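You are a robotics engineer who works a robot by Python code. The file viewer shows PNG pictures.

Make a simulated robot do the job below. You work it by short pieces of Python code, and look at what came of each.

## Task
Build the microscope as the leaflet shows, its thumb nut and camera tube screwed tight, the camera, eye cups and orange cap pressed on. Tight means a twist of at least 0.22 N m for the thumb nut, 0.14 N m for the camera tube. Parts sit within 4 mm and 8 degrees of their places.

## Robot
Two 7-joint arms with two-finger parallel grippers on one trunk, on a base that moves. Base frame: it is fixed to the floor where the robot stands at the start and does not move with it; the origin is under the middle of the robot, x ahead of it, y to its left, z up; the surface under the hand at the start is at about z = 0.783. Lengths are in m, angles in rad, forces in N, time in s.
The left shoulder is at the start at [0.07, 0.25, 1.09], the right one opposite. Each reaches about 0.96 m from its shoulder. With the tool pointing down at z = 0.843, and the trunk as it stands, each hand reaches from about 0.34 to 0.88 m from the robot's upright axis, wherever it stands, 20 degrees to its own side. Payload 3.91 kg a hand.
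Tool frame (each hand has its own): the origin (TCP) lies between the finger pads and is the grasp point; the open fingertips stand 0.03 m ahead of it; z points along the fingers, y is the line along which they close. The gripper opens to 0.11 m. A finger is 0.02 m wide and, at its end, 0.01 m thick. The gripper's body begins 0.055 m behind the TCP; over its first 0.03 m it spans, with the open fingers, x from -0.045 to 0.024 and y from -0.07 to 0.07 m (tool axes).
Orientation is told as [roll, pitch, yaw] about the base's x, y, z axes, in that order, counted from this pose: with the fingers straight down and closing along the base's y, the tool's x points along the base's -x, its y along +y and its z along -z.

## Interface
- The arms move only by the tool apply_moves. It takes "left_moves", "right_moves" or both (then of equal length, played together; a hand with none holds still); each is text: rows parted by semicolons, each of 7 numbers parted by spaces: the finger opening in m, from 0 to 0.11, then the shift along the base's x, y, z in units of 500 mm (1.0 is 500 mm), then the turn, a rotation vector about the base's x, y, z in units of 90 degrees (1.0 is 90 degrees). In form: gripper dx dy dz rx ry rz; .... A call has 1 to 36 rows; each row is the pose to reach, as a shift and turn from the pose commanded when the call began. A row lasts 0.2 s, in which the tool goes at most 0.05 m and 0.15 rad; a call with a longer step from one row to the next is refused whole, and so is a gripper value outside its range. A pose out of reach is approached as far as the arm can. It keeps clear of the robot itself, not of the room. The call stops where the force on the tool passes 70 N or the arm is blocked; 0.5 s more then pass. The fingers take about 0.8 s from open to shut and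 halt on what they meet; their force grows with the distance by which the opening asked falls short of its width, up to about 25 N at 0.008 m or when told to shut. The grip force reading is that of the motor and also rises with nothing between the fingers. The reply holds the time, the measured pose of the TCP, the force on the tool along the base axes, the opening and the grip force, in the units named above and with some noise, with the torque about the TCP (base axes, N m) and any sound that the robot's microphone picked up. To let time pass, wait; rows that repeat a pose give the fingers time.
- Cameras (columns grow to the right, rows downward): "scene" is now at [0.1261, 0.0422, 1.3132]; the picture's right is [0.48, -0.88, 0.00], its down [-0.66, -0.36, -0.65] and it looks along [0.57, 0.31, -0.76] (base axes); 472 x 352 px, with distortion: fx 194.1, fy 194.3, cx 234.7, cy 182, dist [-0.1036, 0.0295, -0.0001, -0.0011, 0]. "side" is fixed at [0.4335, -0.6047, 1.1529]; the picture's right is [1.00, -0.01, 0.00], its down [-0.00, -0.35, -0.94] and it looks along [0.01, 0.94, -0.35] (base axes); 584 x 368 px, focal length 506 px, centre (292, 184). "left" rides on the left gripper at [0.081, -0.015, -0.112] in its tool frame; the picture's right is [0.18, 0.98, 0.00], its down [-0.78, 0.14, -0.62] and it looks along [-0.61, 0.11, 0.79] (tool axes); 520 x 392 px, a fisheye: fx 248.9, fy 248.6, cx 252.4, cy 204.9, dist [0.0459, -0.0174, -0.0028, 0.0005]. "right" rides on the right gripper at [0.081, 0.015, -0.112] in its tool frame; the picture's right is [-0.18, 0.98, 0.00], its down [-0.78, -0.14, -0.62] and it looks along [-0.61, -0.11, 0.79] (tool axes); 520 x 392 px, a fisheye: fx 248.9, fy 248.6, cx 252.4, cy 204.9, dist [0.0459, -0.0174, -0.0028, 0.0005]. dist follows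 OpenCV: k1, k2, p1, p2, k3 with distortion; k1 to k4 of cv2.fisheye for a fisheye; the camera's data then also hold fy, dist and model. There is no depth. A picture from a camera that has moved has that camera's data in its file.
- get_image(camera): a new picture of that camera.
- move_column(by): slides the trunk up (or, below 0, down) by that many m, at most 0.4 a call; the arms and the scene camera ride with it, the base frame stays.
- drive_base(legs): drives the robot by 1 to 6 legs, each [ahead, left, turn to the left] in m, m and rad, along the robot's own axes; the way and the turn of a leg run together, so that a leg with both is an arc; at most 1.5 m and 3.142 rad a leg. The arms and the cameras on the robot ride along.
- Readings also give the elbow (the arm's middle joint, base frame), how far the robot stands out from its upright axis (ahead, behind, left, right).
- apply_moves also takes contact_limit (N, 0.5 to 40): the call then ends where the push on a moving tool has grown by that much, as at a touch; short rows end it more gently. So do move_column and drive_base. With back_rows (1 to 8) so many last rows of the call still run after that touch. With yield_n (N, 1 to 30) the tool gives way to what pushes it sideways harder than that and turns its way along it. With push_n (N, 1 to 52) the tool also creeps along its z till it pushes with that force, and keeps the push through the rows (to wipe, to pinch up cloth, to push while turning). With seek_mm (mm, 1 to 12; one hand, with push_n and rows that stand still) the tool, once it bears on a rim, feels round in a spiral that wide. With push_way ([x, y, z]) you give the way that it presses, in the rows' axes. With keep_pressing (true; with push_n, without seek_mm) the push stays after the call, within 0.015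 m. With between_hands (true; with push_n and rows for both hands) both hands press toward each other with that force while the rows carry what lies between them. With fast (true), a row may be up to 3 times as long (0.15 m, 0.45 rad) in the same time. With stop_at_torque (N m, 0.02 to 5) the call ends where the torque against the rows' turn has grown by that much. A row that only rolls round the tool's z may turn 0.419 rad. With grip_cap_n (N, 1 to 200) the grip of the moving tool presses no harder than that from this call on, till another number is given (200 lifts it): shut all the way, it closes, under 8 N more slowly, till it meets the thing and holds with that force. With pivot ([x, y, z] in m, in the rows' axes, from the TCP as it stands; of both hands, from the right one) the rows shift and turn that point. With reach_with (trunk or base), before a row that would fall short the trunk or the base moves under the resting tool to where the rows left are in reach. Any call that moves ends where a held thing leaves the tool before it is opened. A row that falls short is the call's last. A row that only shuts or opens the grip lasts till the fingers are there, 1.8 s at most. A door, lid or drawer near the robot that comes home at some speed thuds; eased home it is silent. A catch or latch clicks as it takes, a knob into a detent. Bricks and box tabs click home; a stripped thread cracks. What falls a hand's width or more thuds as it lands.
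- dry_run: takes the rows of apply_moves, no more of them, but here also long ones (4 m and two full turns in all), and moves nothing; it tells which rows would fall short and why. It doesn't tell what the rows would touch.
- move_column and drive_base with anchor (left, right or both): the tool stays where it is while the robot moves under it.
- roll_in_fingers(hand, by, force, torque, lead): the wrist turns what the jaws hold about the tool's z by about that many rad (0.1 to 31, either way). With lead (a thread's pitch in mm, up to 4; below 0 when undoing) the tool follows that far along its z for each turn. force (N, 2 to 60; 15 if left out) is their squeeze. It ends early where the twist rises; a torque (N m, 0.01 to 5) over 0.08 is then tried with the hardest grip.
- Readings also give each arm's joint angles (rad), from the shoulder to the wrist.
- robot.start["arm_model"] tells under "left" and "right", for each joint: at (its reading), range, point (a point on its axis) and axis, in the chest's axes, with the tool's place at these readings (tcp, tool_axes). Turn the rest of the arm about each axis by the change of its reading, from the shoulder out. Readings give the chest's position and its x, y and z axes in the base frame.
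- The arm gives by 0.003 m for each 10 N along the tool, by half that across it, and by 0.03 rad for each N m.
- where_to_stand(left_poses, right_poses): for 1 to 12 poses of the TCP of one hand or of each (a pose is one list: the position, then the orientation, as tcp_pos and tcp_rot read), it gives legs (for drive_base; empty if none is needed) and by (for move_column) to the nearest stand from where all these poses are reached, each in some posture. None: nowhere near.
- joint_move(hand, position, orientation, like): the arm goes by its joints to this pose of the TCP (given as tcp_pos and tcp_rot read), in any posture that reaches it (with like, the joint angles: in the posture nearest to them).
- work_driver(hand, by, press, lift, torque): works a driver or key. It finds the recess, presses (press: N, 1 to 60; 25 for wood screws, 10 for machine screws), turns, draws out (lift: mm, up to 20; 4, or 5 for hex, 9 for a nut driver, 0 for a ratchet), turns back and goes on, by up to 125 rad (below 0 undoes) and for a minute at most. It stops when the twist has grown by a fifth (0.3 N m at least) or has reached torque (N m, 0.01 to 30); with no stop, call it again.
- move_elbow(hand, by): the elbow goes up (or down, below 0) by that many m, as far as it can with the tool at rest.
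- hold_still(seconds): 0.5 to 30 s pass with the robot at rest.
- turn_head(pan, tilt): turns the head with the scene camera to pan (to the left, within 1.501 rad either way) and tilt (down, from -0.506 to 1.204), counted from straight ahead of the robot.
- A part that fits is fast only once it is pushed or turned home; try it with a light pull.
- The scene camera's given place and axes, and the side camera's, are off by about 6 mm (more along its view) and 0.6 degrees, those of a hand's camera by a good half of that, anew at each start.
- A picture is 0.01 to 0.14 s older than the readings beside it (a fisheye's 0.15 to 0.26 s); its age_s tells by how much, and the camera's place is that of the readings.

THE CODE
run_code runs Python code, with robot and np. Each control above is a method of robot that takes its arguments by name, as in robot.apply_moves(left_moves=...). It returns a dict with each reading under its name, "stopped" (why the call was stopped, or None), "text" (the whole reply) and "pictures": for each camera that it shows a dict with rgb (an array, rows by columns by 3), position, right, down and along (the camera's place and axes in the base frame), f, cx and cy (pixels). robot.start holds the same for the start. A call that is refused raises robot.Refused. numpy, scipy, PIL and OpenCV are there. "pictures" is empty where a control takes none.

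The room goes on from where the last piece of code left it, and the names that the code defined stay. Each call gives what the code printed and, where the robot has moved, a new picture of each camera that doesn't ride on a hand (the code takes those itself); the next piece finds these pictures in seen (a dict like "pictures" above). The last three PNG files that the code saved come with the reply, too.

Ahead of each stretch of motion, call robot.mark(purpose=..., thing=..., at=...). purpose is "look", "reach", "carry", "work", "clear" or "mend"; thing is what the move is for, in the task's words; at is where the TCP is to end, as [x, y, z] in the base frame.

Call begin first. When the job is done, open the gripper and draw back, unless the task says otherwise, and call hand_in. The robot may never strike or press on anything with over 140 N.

Request:
begin()

```text
The code runs in /workdir/runs/start0.
time: 0.0
left_tcp_pos: [0.4174, 0.5808, 1.0918]
left_tcp_rot: [-0.003, 0.002, 0.001]
left_force: [0.1, -0.5, -0.1]
left_ft_torque: [0.01, -0.01, 0.0]
left_opening: 0.11
left_finger_force: 0.1
left_joint angles: [0.119, 1.655, 0.33, 1.789, 1.761, -1.986, 0.267]
left_elbow: [0.0844, 0.6479, 1.1351]
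right_tcp_pos: [0.5738, 0.0633, 1.1324]
right_tcp_rot: [-0.002, 0.001, -0.001]
right_force: [1.2, 0.8, 0.6]
right_ft_torque: [0.0, 0.02, -0.01]
right_opening: 0.11
right_finger_force: 0.0
right_joint angles: [1.78, 0.075, -1.225, 1.314, -1.45, 1.967, -1.841]
right_elbow: [0.461, -0.2628, 1.1789]
trunk travel left (down, up): [-0.525, 0.415]
robot x, y, heading: [-0.0005, -0.0003, 0.002]
stands out: [0.623, 0.29, 0.717, 0.337]
chest position: [0.0034, 0.0028, 1.0904]
chest axes: [[1.0, 0.0, -0.0033], [0.0, 1.0, -0.0022], [0.0033, 0.0022, 1.0]]
head pan, tilt: [0.501, 0.855]
at 0 s; pictures: scene, side
```

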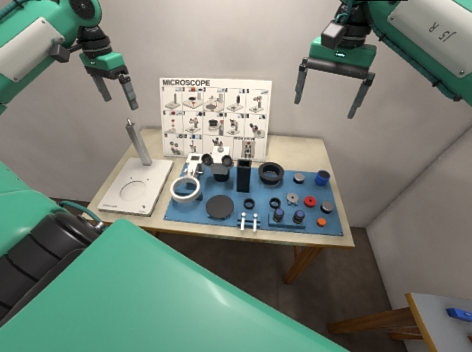

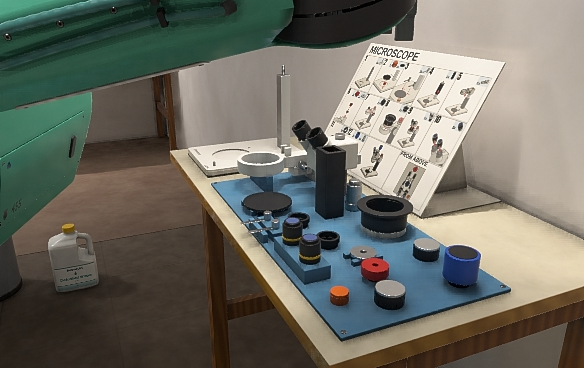

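```python
import numpy as np, cv2, json
from PIL import Image
print(robot.start.keys())
print({k:v for k,v in robot.start.items() if k not in ('pictures','text','arm_model')})
print(robot.start['arm_model'])
P={}
for c in ['scene','side','left','right']:
    r=robot.get_image(camera=c)
    print(r.keys())
    p=r['pictures'][c]
    P[c]=p
    print(c,{k:v for k,v in p.items() if k!='rgb'},p['rgb'].shape)
def save(img,name,s=1):
    im=Image.fromarray(img)
    if s!=1: im=im.resize((int(im.width*s),int(im.height*s)),Image.LANCZOS)
    im.save(name)
save(P['scene']['rgb'],'scene0.png',3)
save(P['left']['rgb'],'left0.png',2.5)
save(P['right']['rgb'],'right0.png',2.5)
```

```text
dict_keys(['stopped', 'text', 'time', 'left_tcp_pos', 'left_tcp_rot', 'left_force', 'left_ft_torque', 'left_opening', 'left_finger_force', 'left_joint angles', 'left_elbow', 'right_tcp_pos', 'right_tcp_rot', 'right_force', 'right_ft_torque', 'right_opening', 'right_finger_force', 'right_joint angles', 'right_elbow', 'trunk travel left (down, up)', 'robot x, y, heading', 'stands out', 'chest position', 'chest axes', 'head pan, tilt', 'pictures', 'arm_model'])
{'stopped': None, 'time': 0.0, 'left_tcp_pos': [0.4174, 0.5808, 1.0918], 'left_tcp_rot': [-0.003, 0.002, 0.001], 'left_force': [0.1, -0.5, -0.1], 'left_ft_torque': [0.01, -0.01, 0.0], 'left_opening': 0.11, 'left_finger_force': 0.1, 'left_joint angles': [0.119, 1.655, 0.33, 1.789, 1.761, -1.986, 0.267], 'left_elbow': [0.0844, 0.6479, 1.1351], 'right_tcp_pos': [0.5738, 0.0633, 1.1324], 'right_tcp_rot': [-0.002, 0.001, -0.001], 'right_force': [1.2, 0.8, 0.6], 'right_ft_torque': [0.0, 0.02, -0.01], 'right_opening': 0.11, 'right_finger_force': 0.0, 'right_joint angles': [1.78, 0.075, -1.225, 1.314, -1.45, 1.967, -1.841], 'right_elbow': [0.461, -0.2628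, 1.1789], 'trunk travel left (down, up)': [-0.525, 0.415], 'robot x, y, heading': [-0.0005, -0.0003, 0.002], 'stands out': [0.623, 0.29, 0.717, 0.337], 'chest position': [0.0034, 0.0028, 1.0904], 'chest axes': [[1.0, 0.0, -0.0033], [0.0, 1.0, -0.0022], [0.0033, 0.0022, 1.0]], 'head pan, tilt': [0.501, 0.855]}
{'left': {'at': [0.11886, 1.65387, 0.33022, 1.78949, 1.76086, -1.98566, 0.26756], 'range': [[-1.15192, 2.96706], [-0.40143, 2.56563], [-2.56563, 2.56563], [0.03491, 2.51327], [-2.86234, 2.86234], [-2.00713, 2.00713], [-3.00197, 3.00197]], 'point': [[0.0664, 0.172, 0.0009], [0.0664, 0.2476, 0.0011], [0.0651, 0.3672, 0.0112], [0.0803, 0.6456, 0.0436], [0.1882, 0.6361, 0.0954], [0.4097, 0.5749, 0.1979], [0.41, 0.5751, 0.1429]], 'axis': [[0.0, -1.0, -0.0022], [0.9925, -0.0003, 0.1219], [0.0101, -0.9964, -0.0846], [0.4367, 0.0805, -0.896], [-0.8803, 0.2434, -0.4072], [-0.2644, -0.9644, -0.0047], [-0.0056, -0.0033, 1.0]], 'slides': [False, False, False, False, False, False, False], 'tcp': [0.4108, 0.5755, 0.0079], 'tool_axes': [[-1.0, 0.0001, -0.0056], [0.0001, 1.0, 0.0033], [0.0056, 0.0033, -1.0]]}, 'right': {'at': [1.77989, 0.07453, -1.2254, 1.31371, -1.45072, 1.96646, -1.84185], 'range': [[-1.15192, 2.96706], [-0.40143, 2.56563], [-2.56563, 2.56563], [0.03491, 2.51327], [-2.86234, 2.86234], [-2.00713, 2.00713], [-3.00197, 3.00197]], 'point': [[0.0664, -0.1768, 0.0002], [0.0664, -0.2524, 0.0], [0.1833, -0.2614, 0.0252], [0.4562, -0.2636, 0.091], [0.5041, -0.1647, 0.1394], [0.5657, 0.0587, 0.2375], [0.5661, 0.0588, 0.1825]], 'axis': [[0.0, -1.0, -0.0022], [0.2108, 0.0022, -0.9775], [0.9748, -0.0749, 0.2101], [-0.223, -0.3396, 0.9137], [0.245, 0.8877, 0.3898], [-0.9634, 0.2679, -0.0046], [0.0057, 0.0033, -1.0]], 'slides': [False, False, False, False, False, False, False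], 'tcp': [0.5668, 0.0593, 0.0475], 'tool_axes': [[-1.0, 0.0001, -0.0057], [0.0001, 1.0, 0.0033], [0.0057, 0.0033, -1.0]]}}
dict_keys(['stopped', 'text', 'taken', 'pictures'])
scene {'position': array([0.1261, 0.0422, 1.3132]), 'right': array([ 4.801e-01, -8.772e-01,  3.000e-04]), 'down': array([-0.6642, -0.3638, -0.6531]), 'along': array([ 0.573 ,  0.3134, -0.7573]), 'f': 194.1, 'cx': 234.7, 'cy': 182.0, 'fy': 194.3, 'dist': array([-1.036e-01,  2.950e-02, -1.000e-04, -1.100e-03,  0.000e+00]), 'model': 'radial', 'age_s': 0.038} (352, 472, 3)
dict_keys(['stopped', 'text', 'taken', 'pictures'])
side {'position': array([ 0.4335, -0.6047,  1.1529]), 'right': array([ 1.    , -0.0093,  0.    ]), 'down': array([-0.0032, -0.3472, -0.9378]), 'along': array([ 0.0087,  0.9377, -0.3473]), 'f': 505.5, 'cx': 292.0, 'cy': 184.0, 'age_s': 0.037} (368, 584, 3)
dict_keys(['stopped', 'text', 'taken', 'pictures'])
left {'position': array([0.3364, 0.566 , 1.2039]), 'right': array([-0.1782,  0.984 , -0.0024]), 'down': array([0.7768, 0.1422, 0.6135]), 'along': array([ 0.604 ,  0.1075, -0.7897]), 'f': 248.9, 'cx': 252.4, 'cy': 204.9, 'fy': 248.6, 'dist': array([ 0.0459, -0.0174, -0.0028,  0.0005]), 'model': 'fisheye', 'age_s': 0.17} (392, 520, 3)
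dict_keys(['stopped', 'text', 'taken', 'pictures'])
right {'position': array([0.4939, 0.079 , 1.2451]), 'right': array([ 1.791e-01,  9.839e-01, -9.000e-04]), 'down': array([ 0.7755, -0.1406,  0.6155]), 'along': array([ 0.6054, -0.1109, -0.7881]), 'f': 248.9, 'cx': 252.4, 'cy': 204.9, 'fy': 248.6, 'dist': array([ 0.0459, -0.0174, -0.0028,  0.0005]), 'model': 'fisheye', 'age_s': 0.186} (392, 520, 3)
at 0 s; pictures: scene0.png, left0.png, right0.png
```

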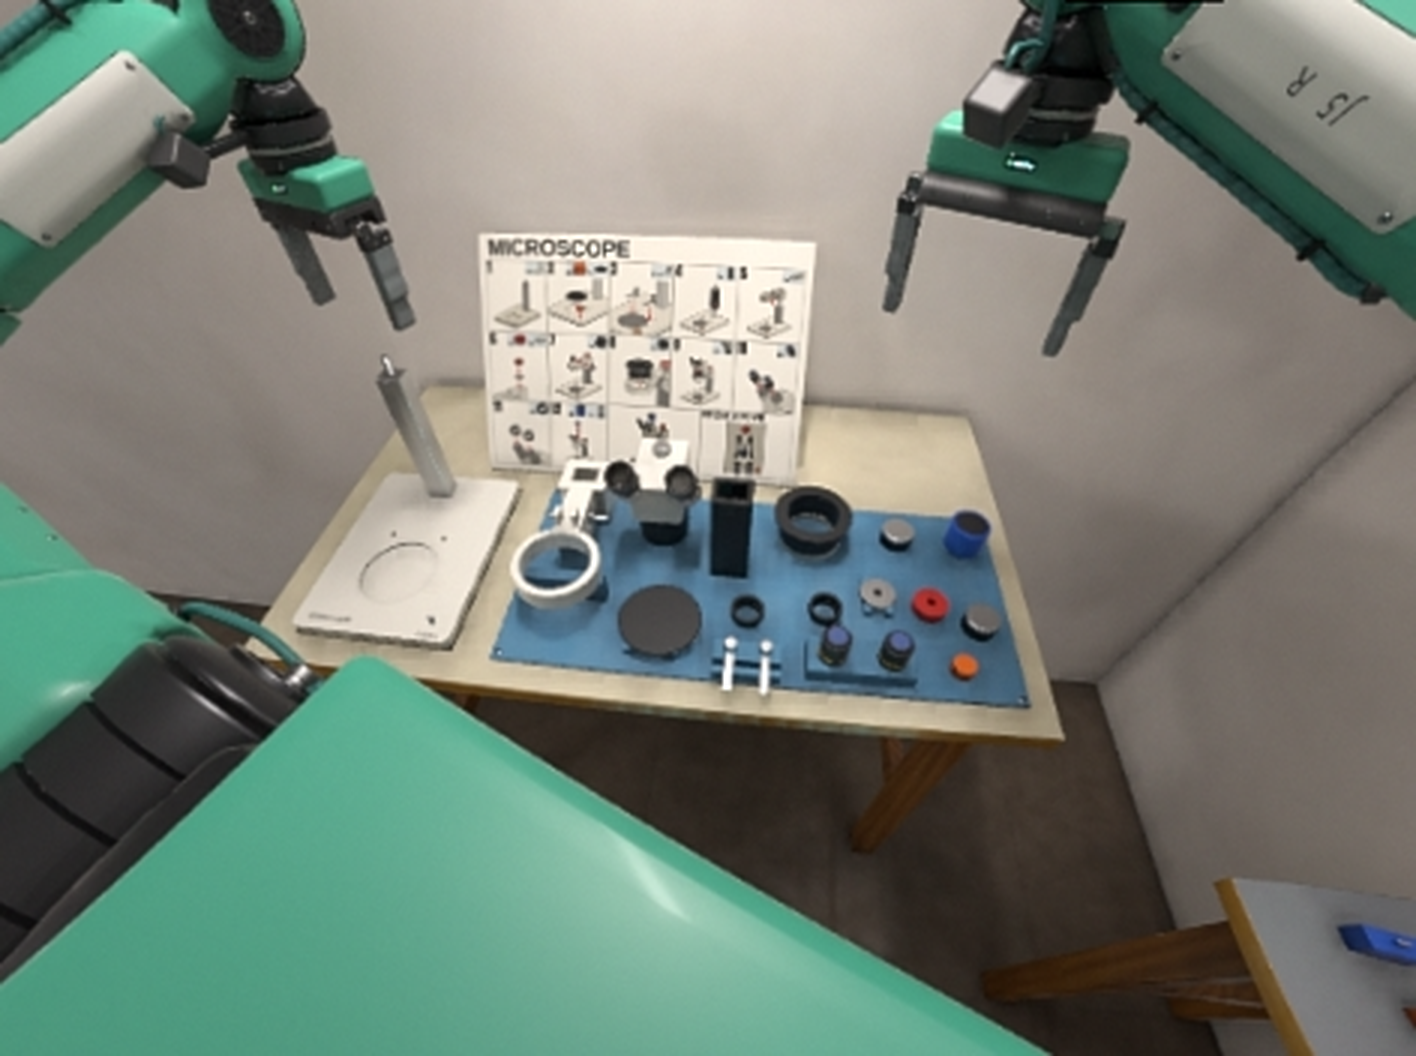

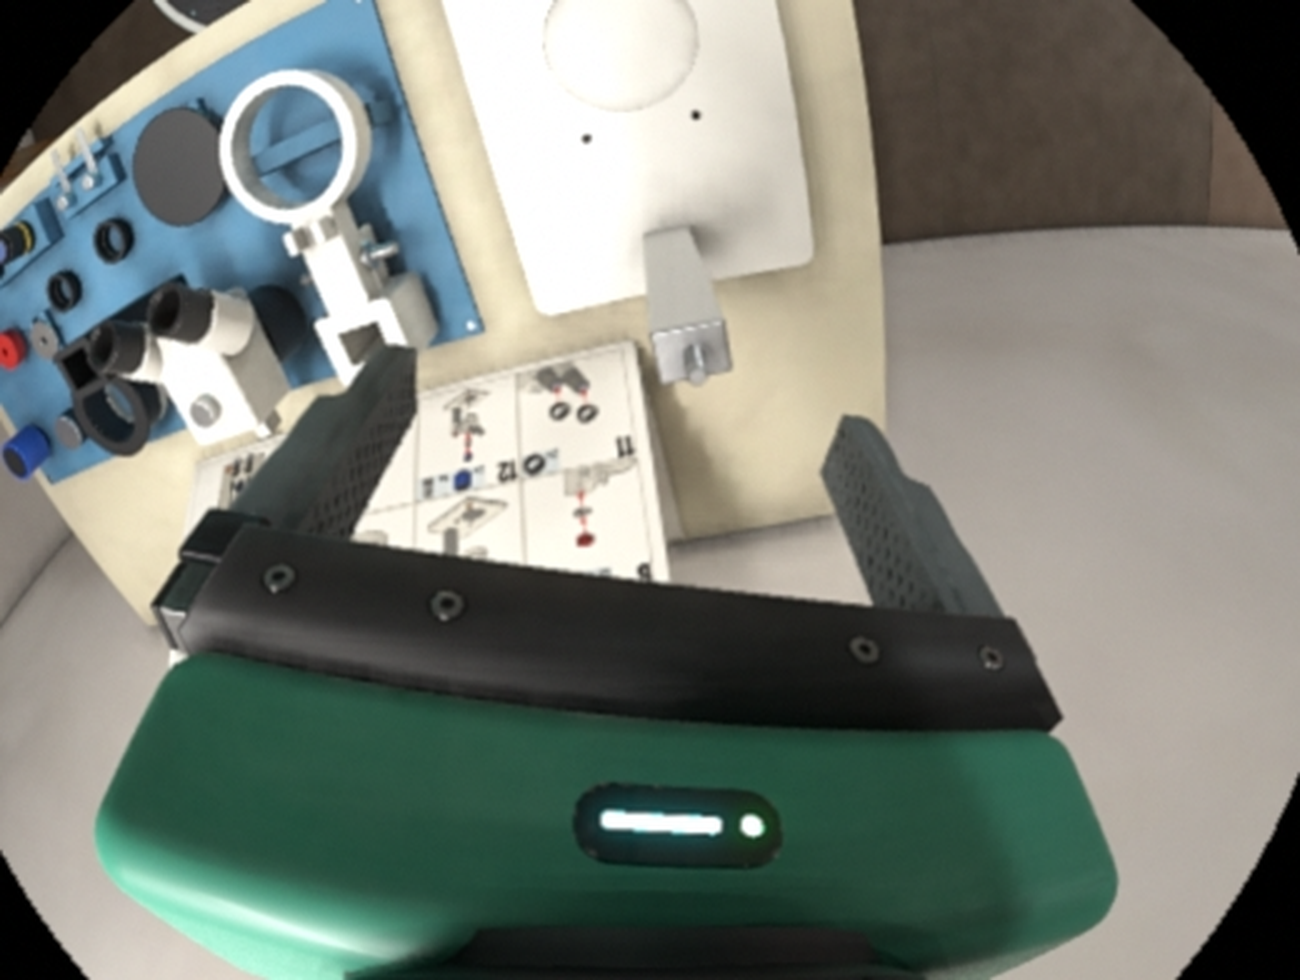

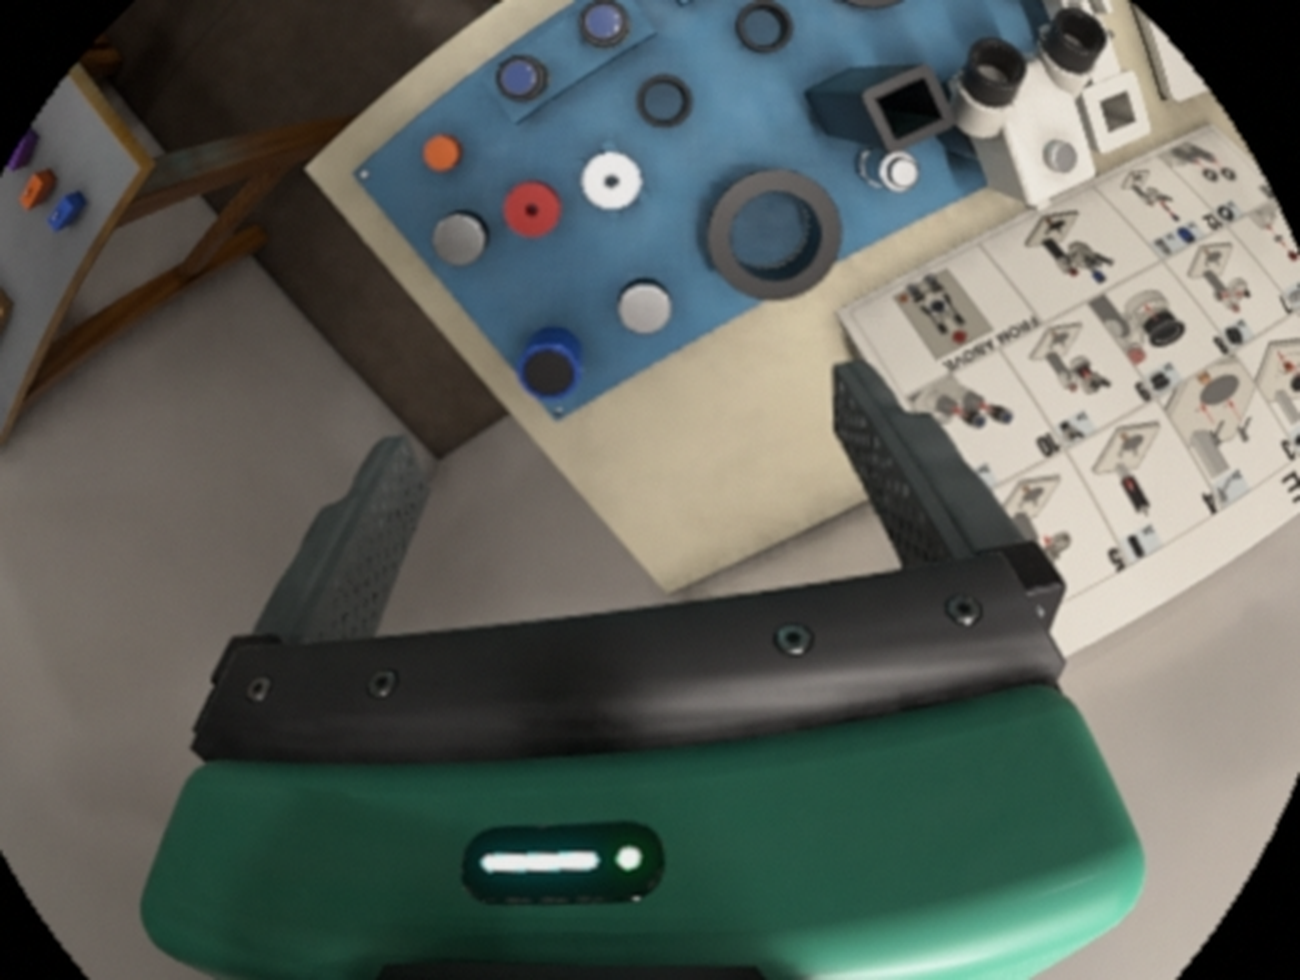

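```python
def grab(c,n=1):
    acc=None
    for i in range(n):
        p=robot.get_image(camera=c)['pictures'][c]
        a=p['rgb'].astype(np.float32)
        acc=a if acc is None else acc+a
    p=dict(p); p['rgb']=np.clip(acc/n+0.5,0,255).astype(np.uint8); p['name']=c
    return p
def Rcam(p): return np.array([p['right'],p['down'],p['along']],float)
def proj(p,X):
    X=np.atleast_2d(np.array(X,float))
    q=(X-np.array(p['position']))@Rcam(p).T
    fx=p['f']; fy=p.get('fy',fx); m=p.get('model')
    if m=='fisheye':
        r=np.hypot(q[:,0],q[:,1]); th=np.arctan2(r,q[:,2]); k=p['dist']
        td=th*(1+k[0]*th**2+k[1]*th**4+k[2]*th**6+k[3]*th**8)
        s=td/np.maximum(r,1e-12); x=q[:,0]*s; y=q[:,1]*s
    else:
        x=q[:,0]/q[:,2]; y=q[:,1]/q[:,2]
        if m=='radial':
            k1,k2,p1,p2,k3=p['dist']; r2=x*x+y*y; d=1+k1*r2+k2*r2**2+k3*r2**3
            x,y=x*d+2*p1*x*y+p2*(r2+2*x*x), y*d+p1*(r2+2*y*y)+2*p2*x*y
    return np.stack([fx*x+p['cx'],fy*y+p['cy']],1)
def ray(p,uv):
    uv=np.atleast_2d(np.array(uv,float))
    fx=p['f']; fy=p.get('fy',fx); m=p.get('model')
    x=(uv[:,0]-p['cx'])/fx; y=(uv[:,1]-p['cy'])/fy
    if m=='fisheye':
        td=np.hypot(x,y); th=td.copy(); k=p['dist']
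        for i in range(20):
            f=th*(1+k[0]*th**2+k[1]*th**4+k[2]*th**6+k[3]*th**8)-td
            df=1+3*k[0]*th**2+5*k[1]*th**4+7*k[2]*th**6+9*k[3]*th**8
            th-=f/df
        s=np.sin(th)/np.maximum(td,1e-12)
        d=np.stack([x*s,y*s,np.cos(th)],1)
    else:
        if m=='radial':
            k1,k2,p1,p2,k3=p['dist']; x0,y0=x.copy(),y.copy()
            for i in range(50):
                r2=x*x+y*y; dd=1+k1*r2+k2*r2**2+k3*r2**3
                x,y=(x0-(2*p1*x*y+p2*(r2+2*x*x)))/dd,(y0-(p1*(r2+2*y*y)+2*p2*x*y))/dd
        d=np.stack([x,y,np.ones_like(x)],1)
    d=d@np.linalg.inv(Rcam(p)).T
    return d/np.linalg.norm(d,axis=1,keepdims=True)
def onz(p,uv,z):
    d=ray(p,uv); o=np.array(p['position']); t=(z-o[2])/d[:,2]
    return (o+d*t[:,None]).squeeze()
def tri(obs):
    A=np.zeros((3,3)); b=np.zeros(3)
    for p,uv in obs:
        d=ray(p,uv)[0]; M=np.eye(3)-np.outer(d,d); A+=M; b+=M@np.array(p['position'])
    X=np.linalg.solve(A,b)
    return X,[np.round(proj(p,X)[0]-uv,1) for p,uv in obs]
def crop(p,box,s,name,grid=0,pts=None,gamma=1.0):
    x0,y0,x1,y1=box
    img=p['rgb'][y0:y1,x0:x1]
    if gamma!=1: img=(255*(img/255.)**gamma).astype(np.uint8)
    im=cv2.resize(img,None,fx=s,fy=s,interpolation=cv2.INTER_CUBIC)
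    if grid:
        for x in range(int(np.ceil(x0/grid))*grid,x1,grid):
            X=int((x-x0+.5)*s); cv2.line(im,(X,0),(X,8),(255,255,0),1); cv2.putText(im,str(x),(X-12,20),0,0.4,(255,255,0),1)
        for y in range(int(np.ceil(y0/grid))*grid,y1,grid):
            Y=int((y-y0+.5)*s); cv2.line(im,(0,Y),(8,Y),(255,255,0),1); cv2.putText(im,str(y),(10,Y+4),0,0.4,(255,255,0),1)
    if pts is not None:
        for u,v in pts:
            cv2.circle(im,(int((u-x0+.5)*s),int((v-y0+.5)*s)),1,(255,0,255),-1)
    if name: Image.fromarray(im).save(name)
    return im
P0={c:grab(c,12) for c in ['scene','side','left','right']}
crop(P0['side'],(310,30,520,230),6,'a.png',20)
crop(P0['side'],(160,50,520,350),4,'b.png',20)
crop(P0['scene'],(150,70,280,170),10,'c.png',10)
```

```text
at 0 s; pictures: a.png, b.png, c.png
```

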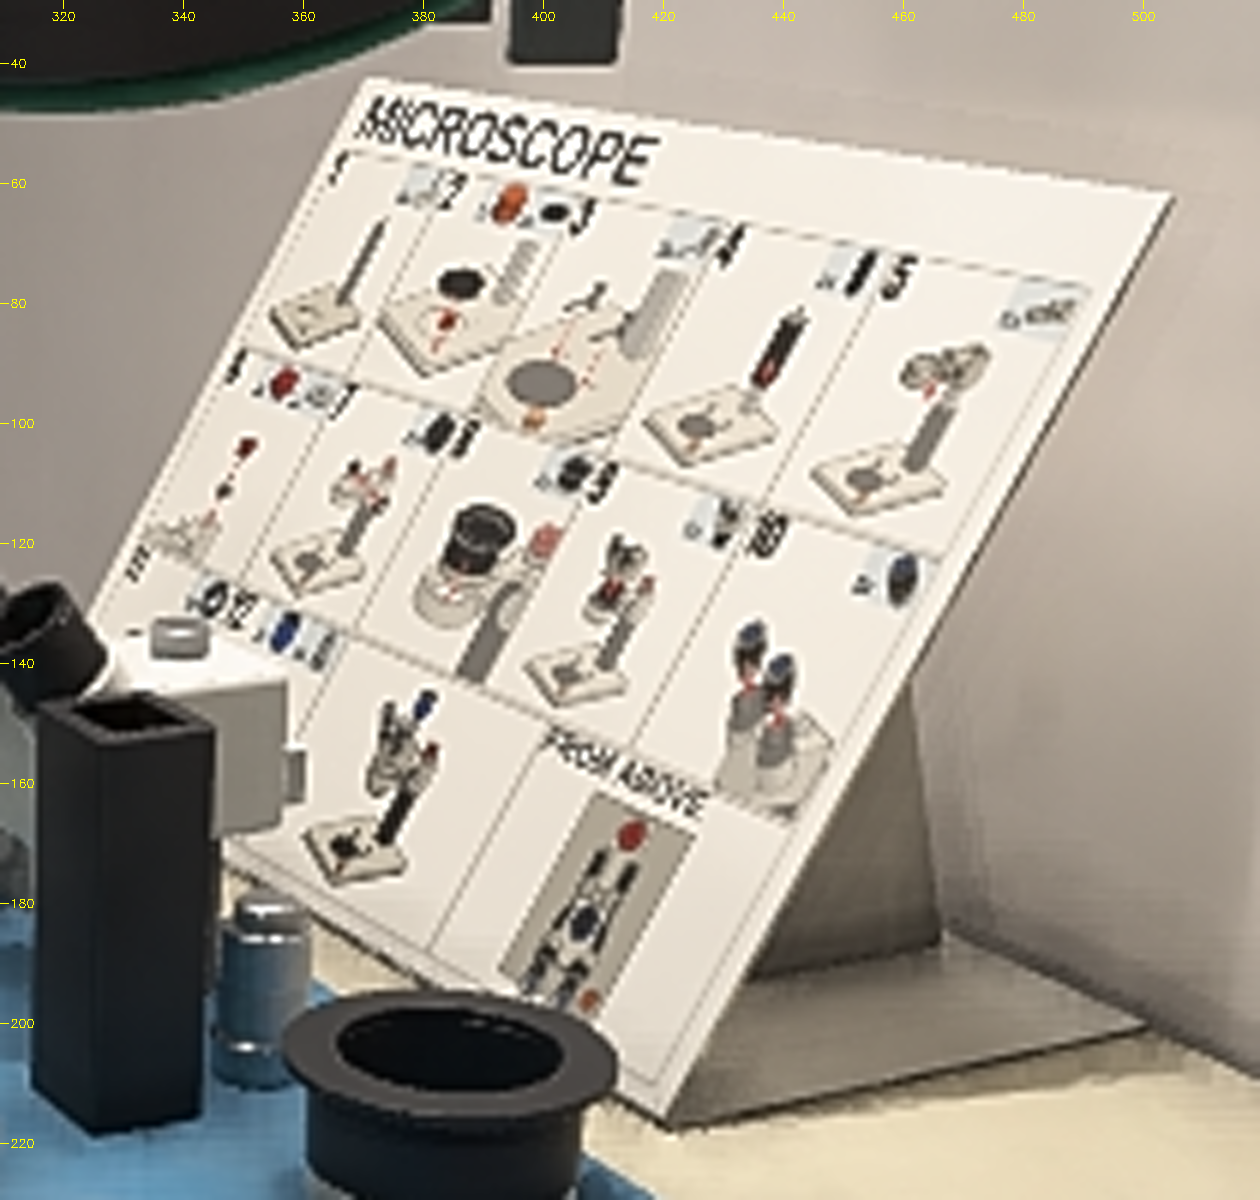

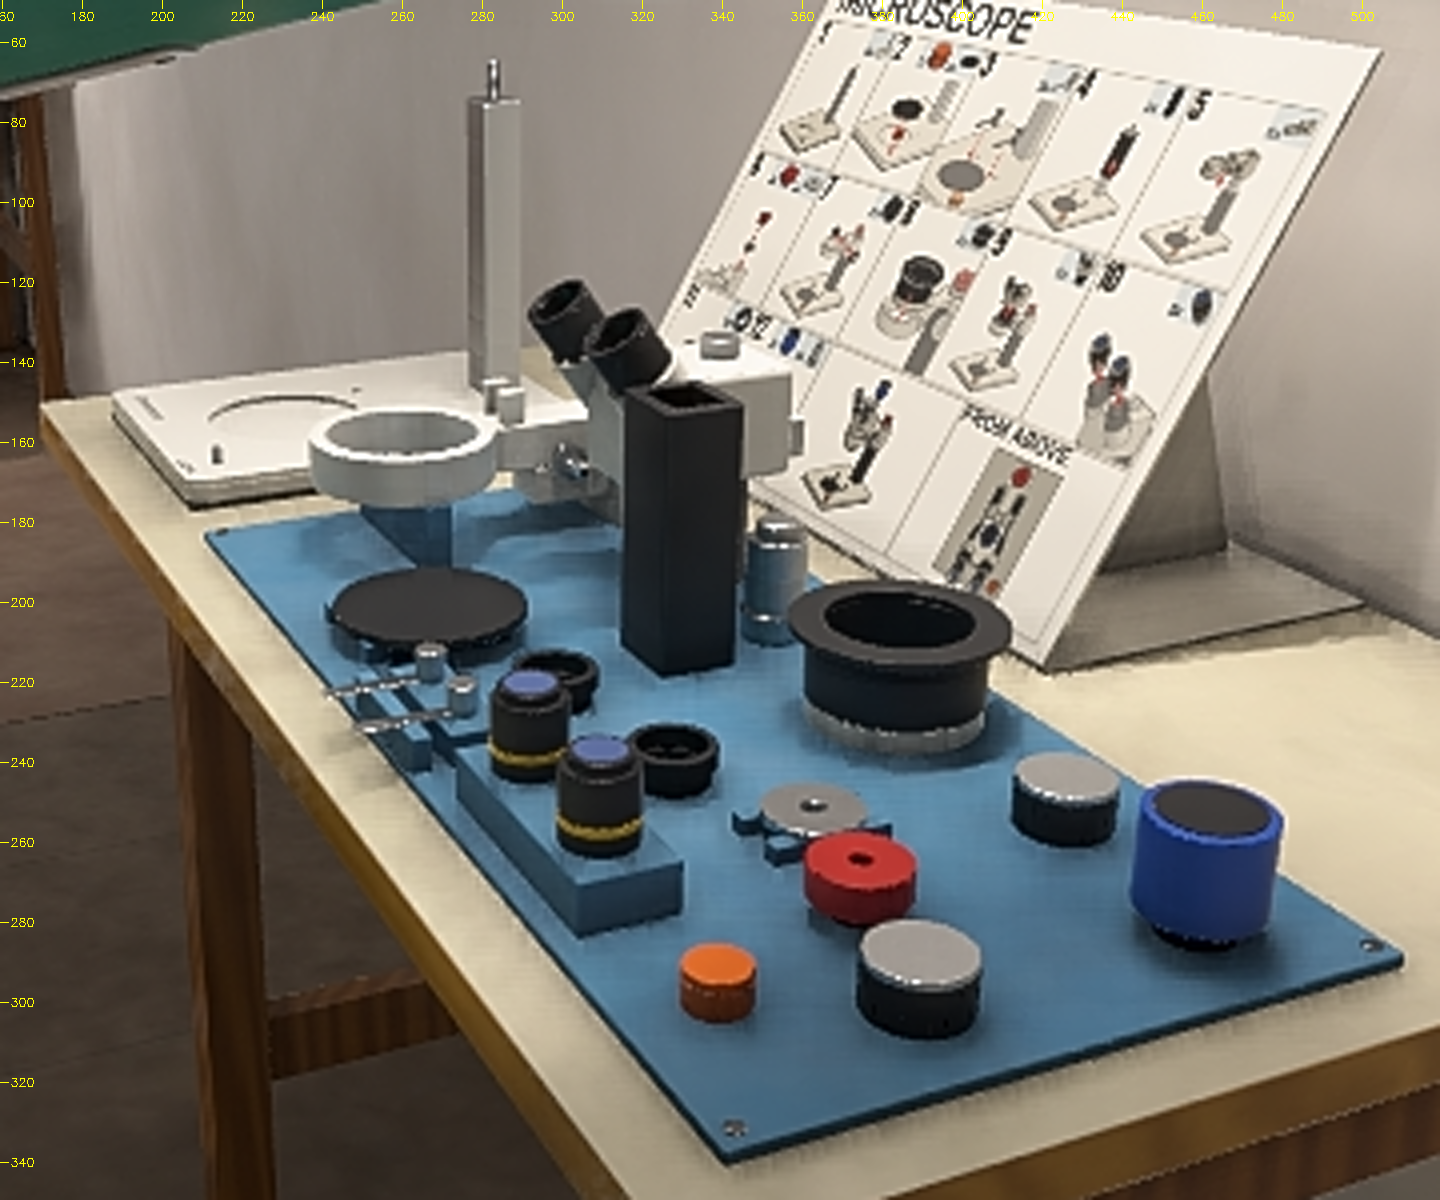

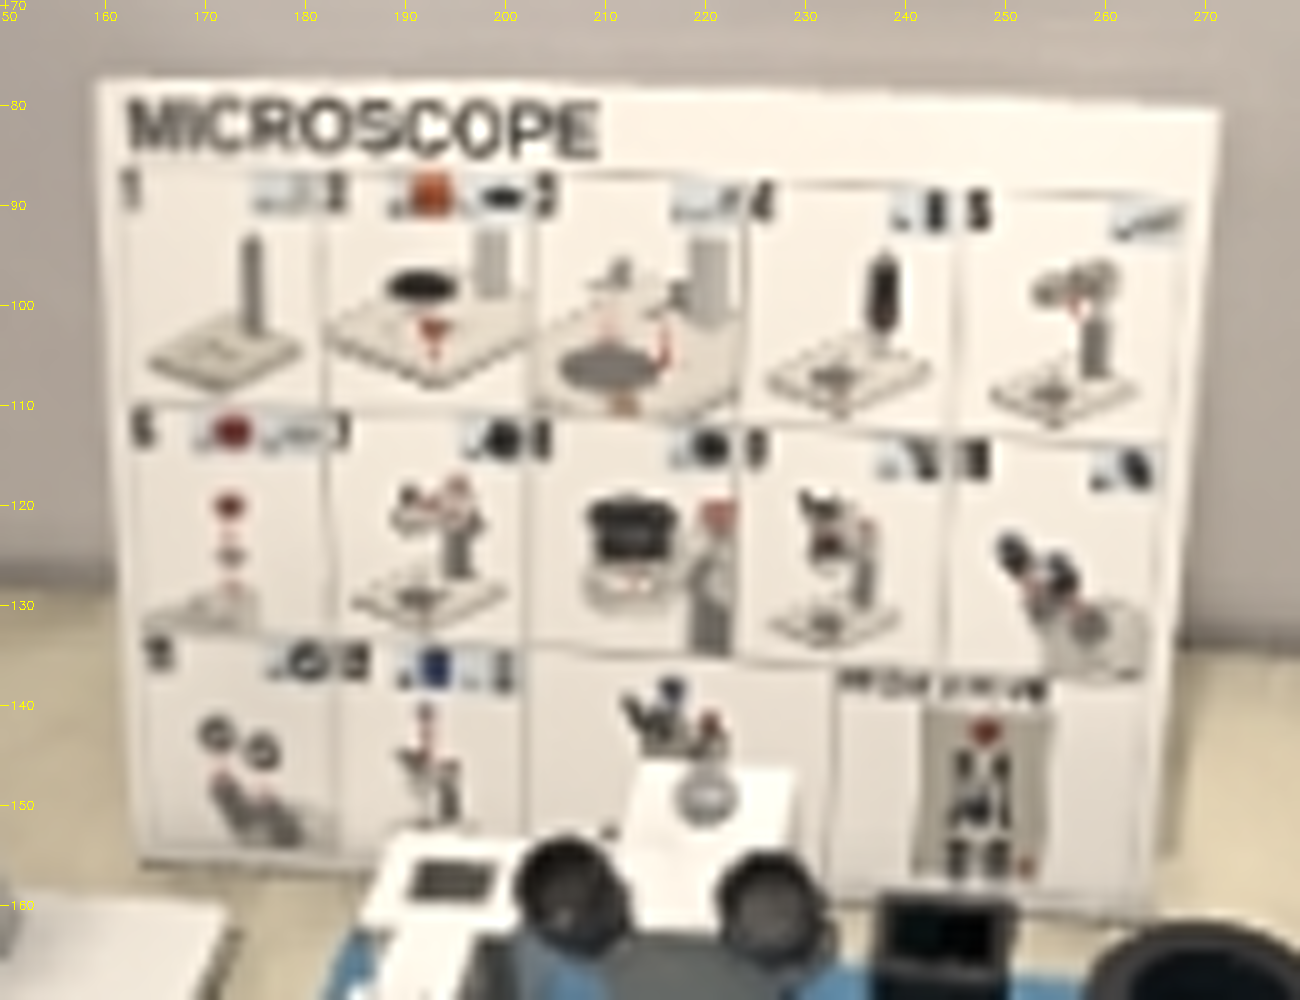

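```python
crop(P0['scene'],(80,110,220,230),10,'a.png',10)
crop(P0['scene'],(200,140,360,250),9,'b.png',10)
crop(P0['right'],(110,0,520,260),3.6,'c.png',20)
```

```text
at 0 s; pictures: a.png, b.png, c.png
```

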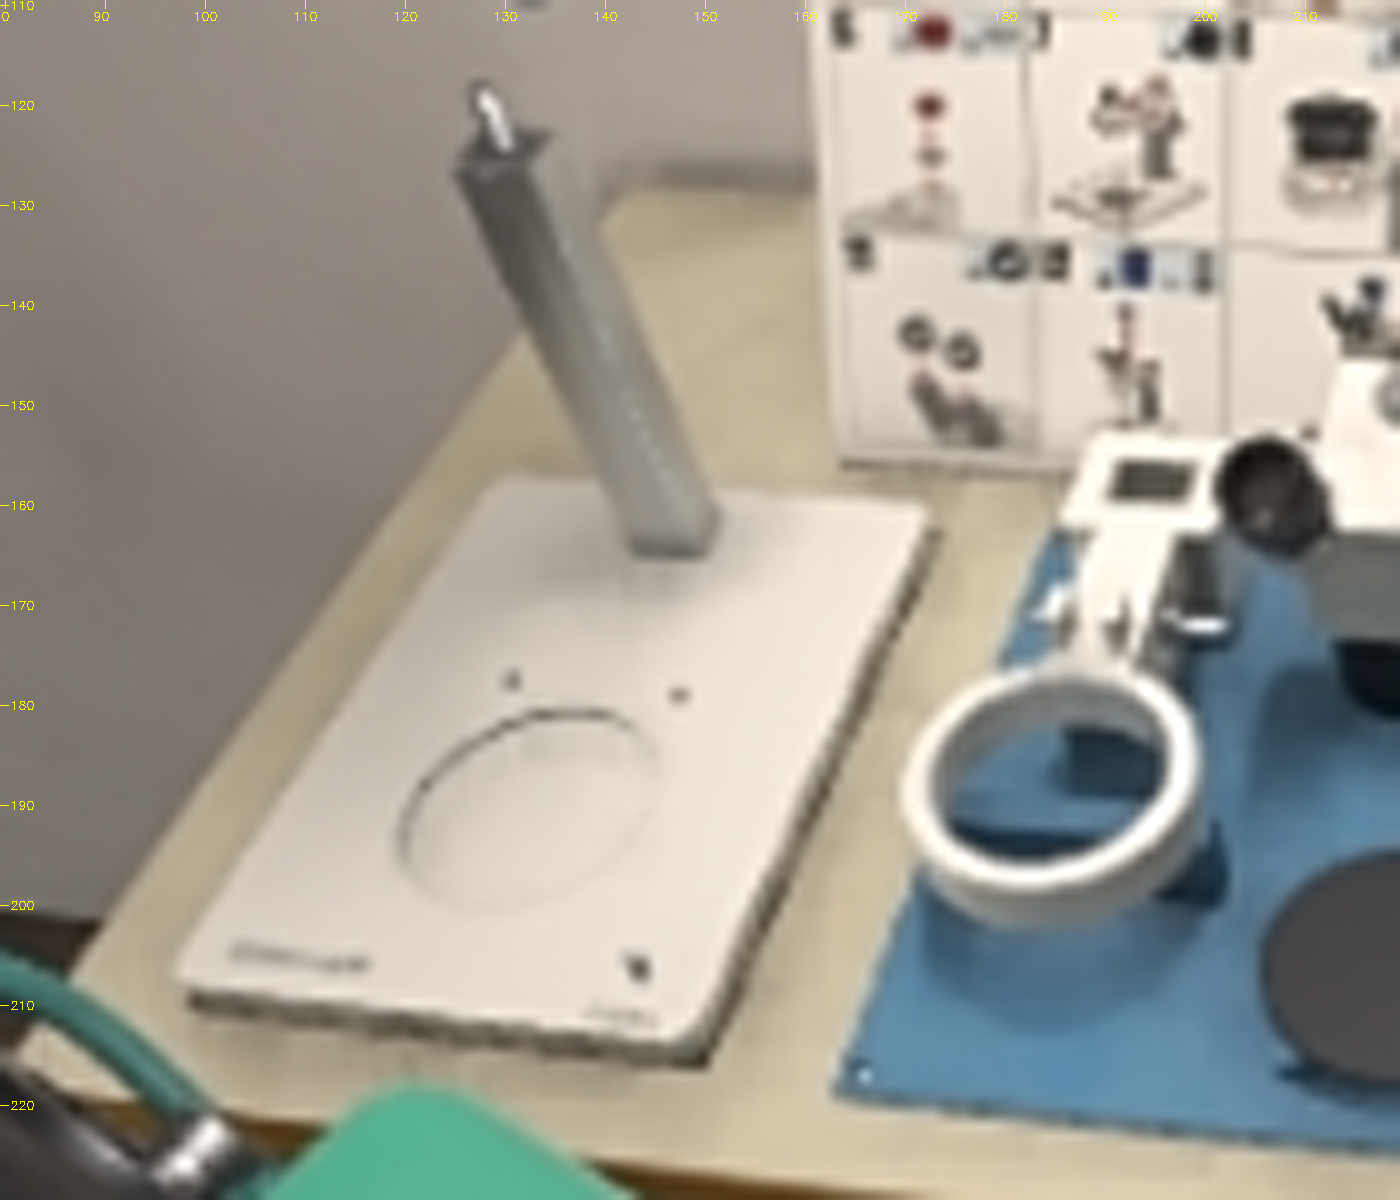

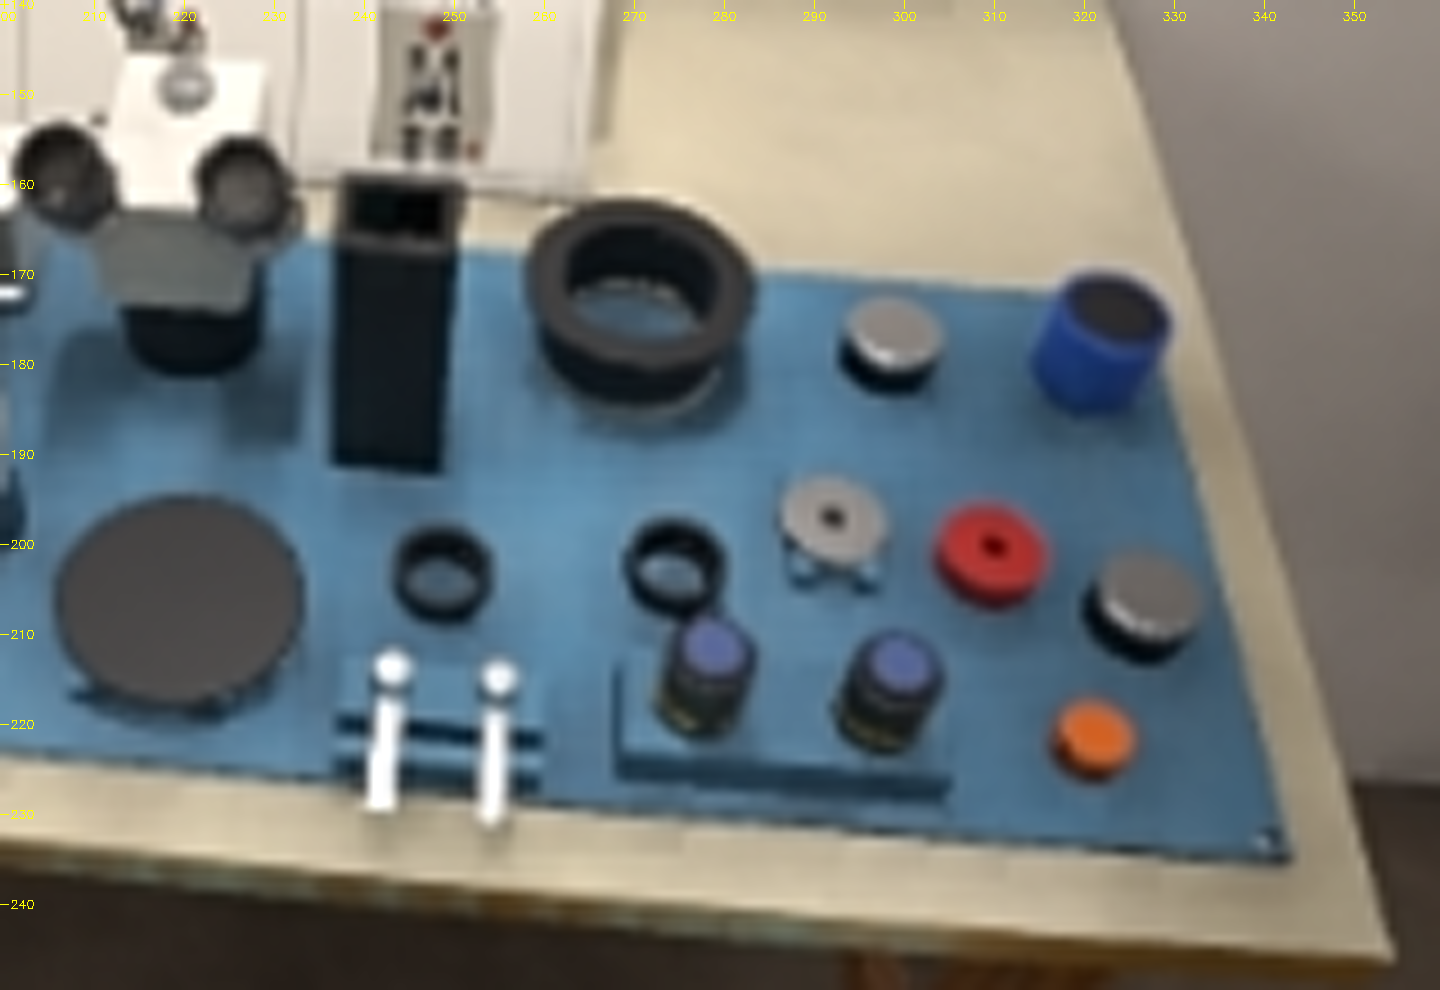

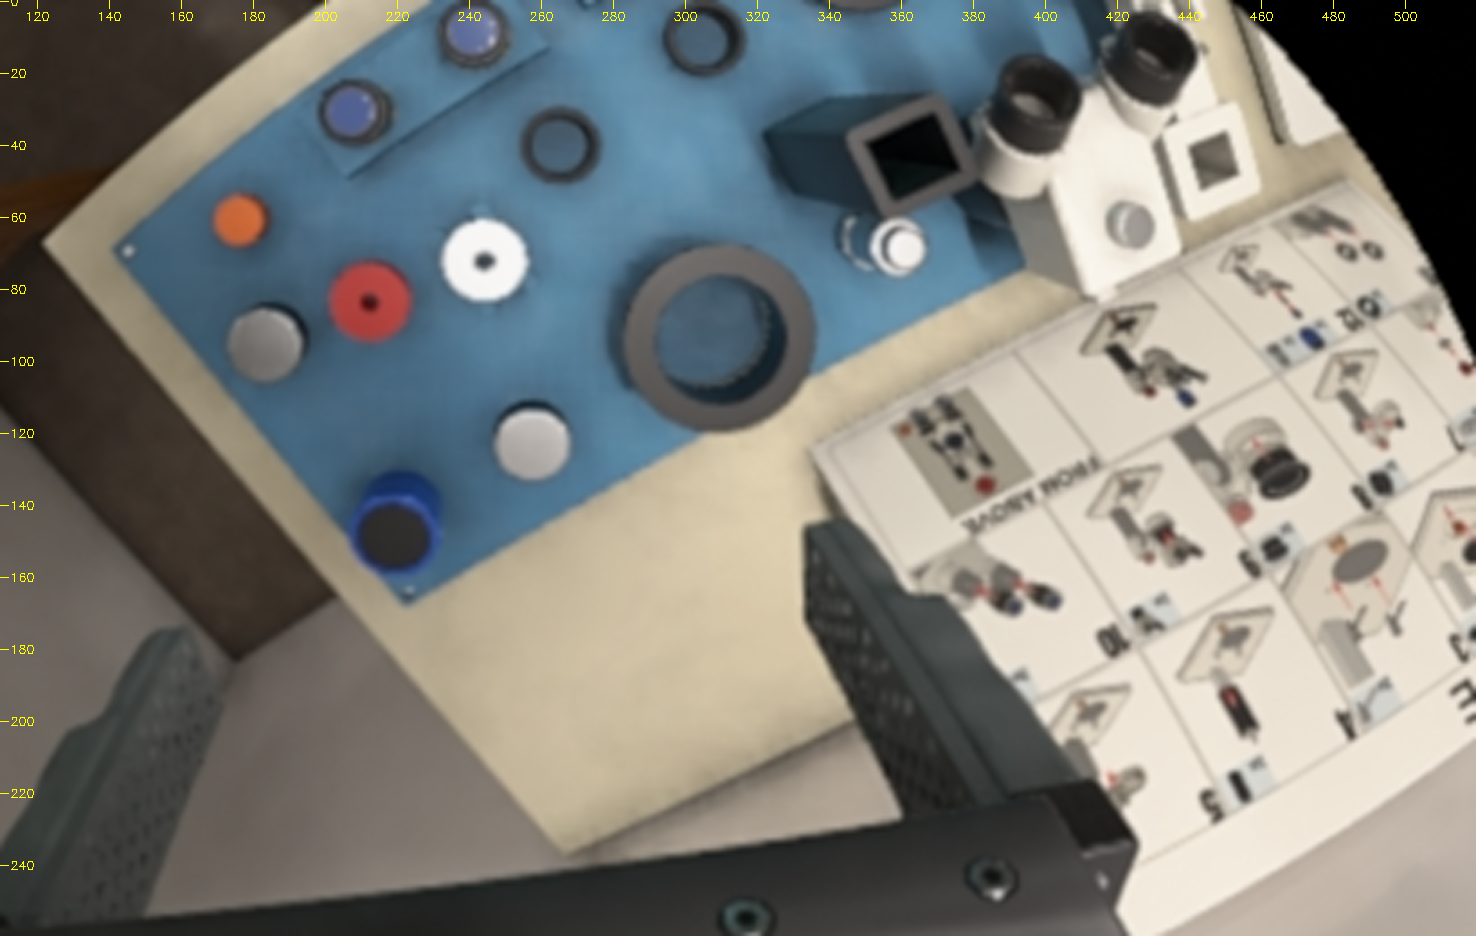

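```python
crop(P0['left'],(0,0,200,200),7,'a.png',10)
crop(P0['left'],(160,0,360,240),6,'b.png',10)
crop(P0['side'],(180,55,370,245),7.5,'c.png',10)
```

```text
at 0 s; pictures: a.png, b.png, c.png
```

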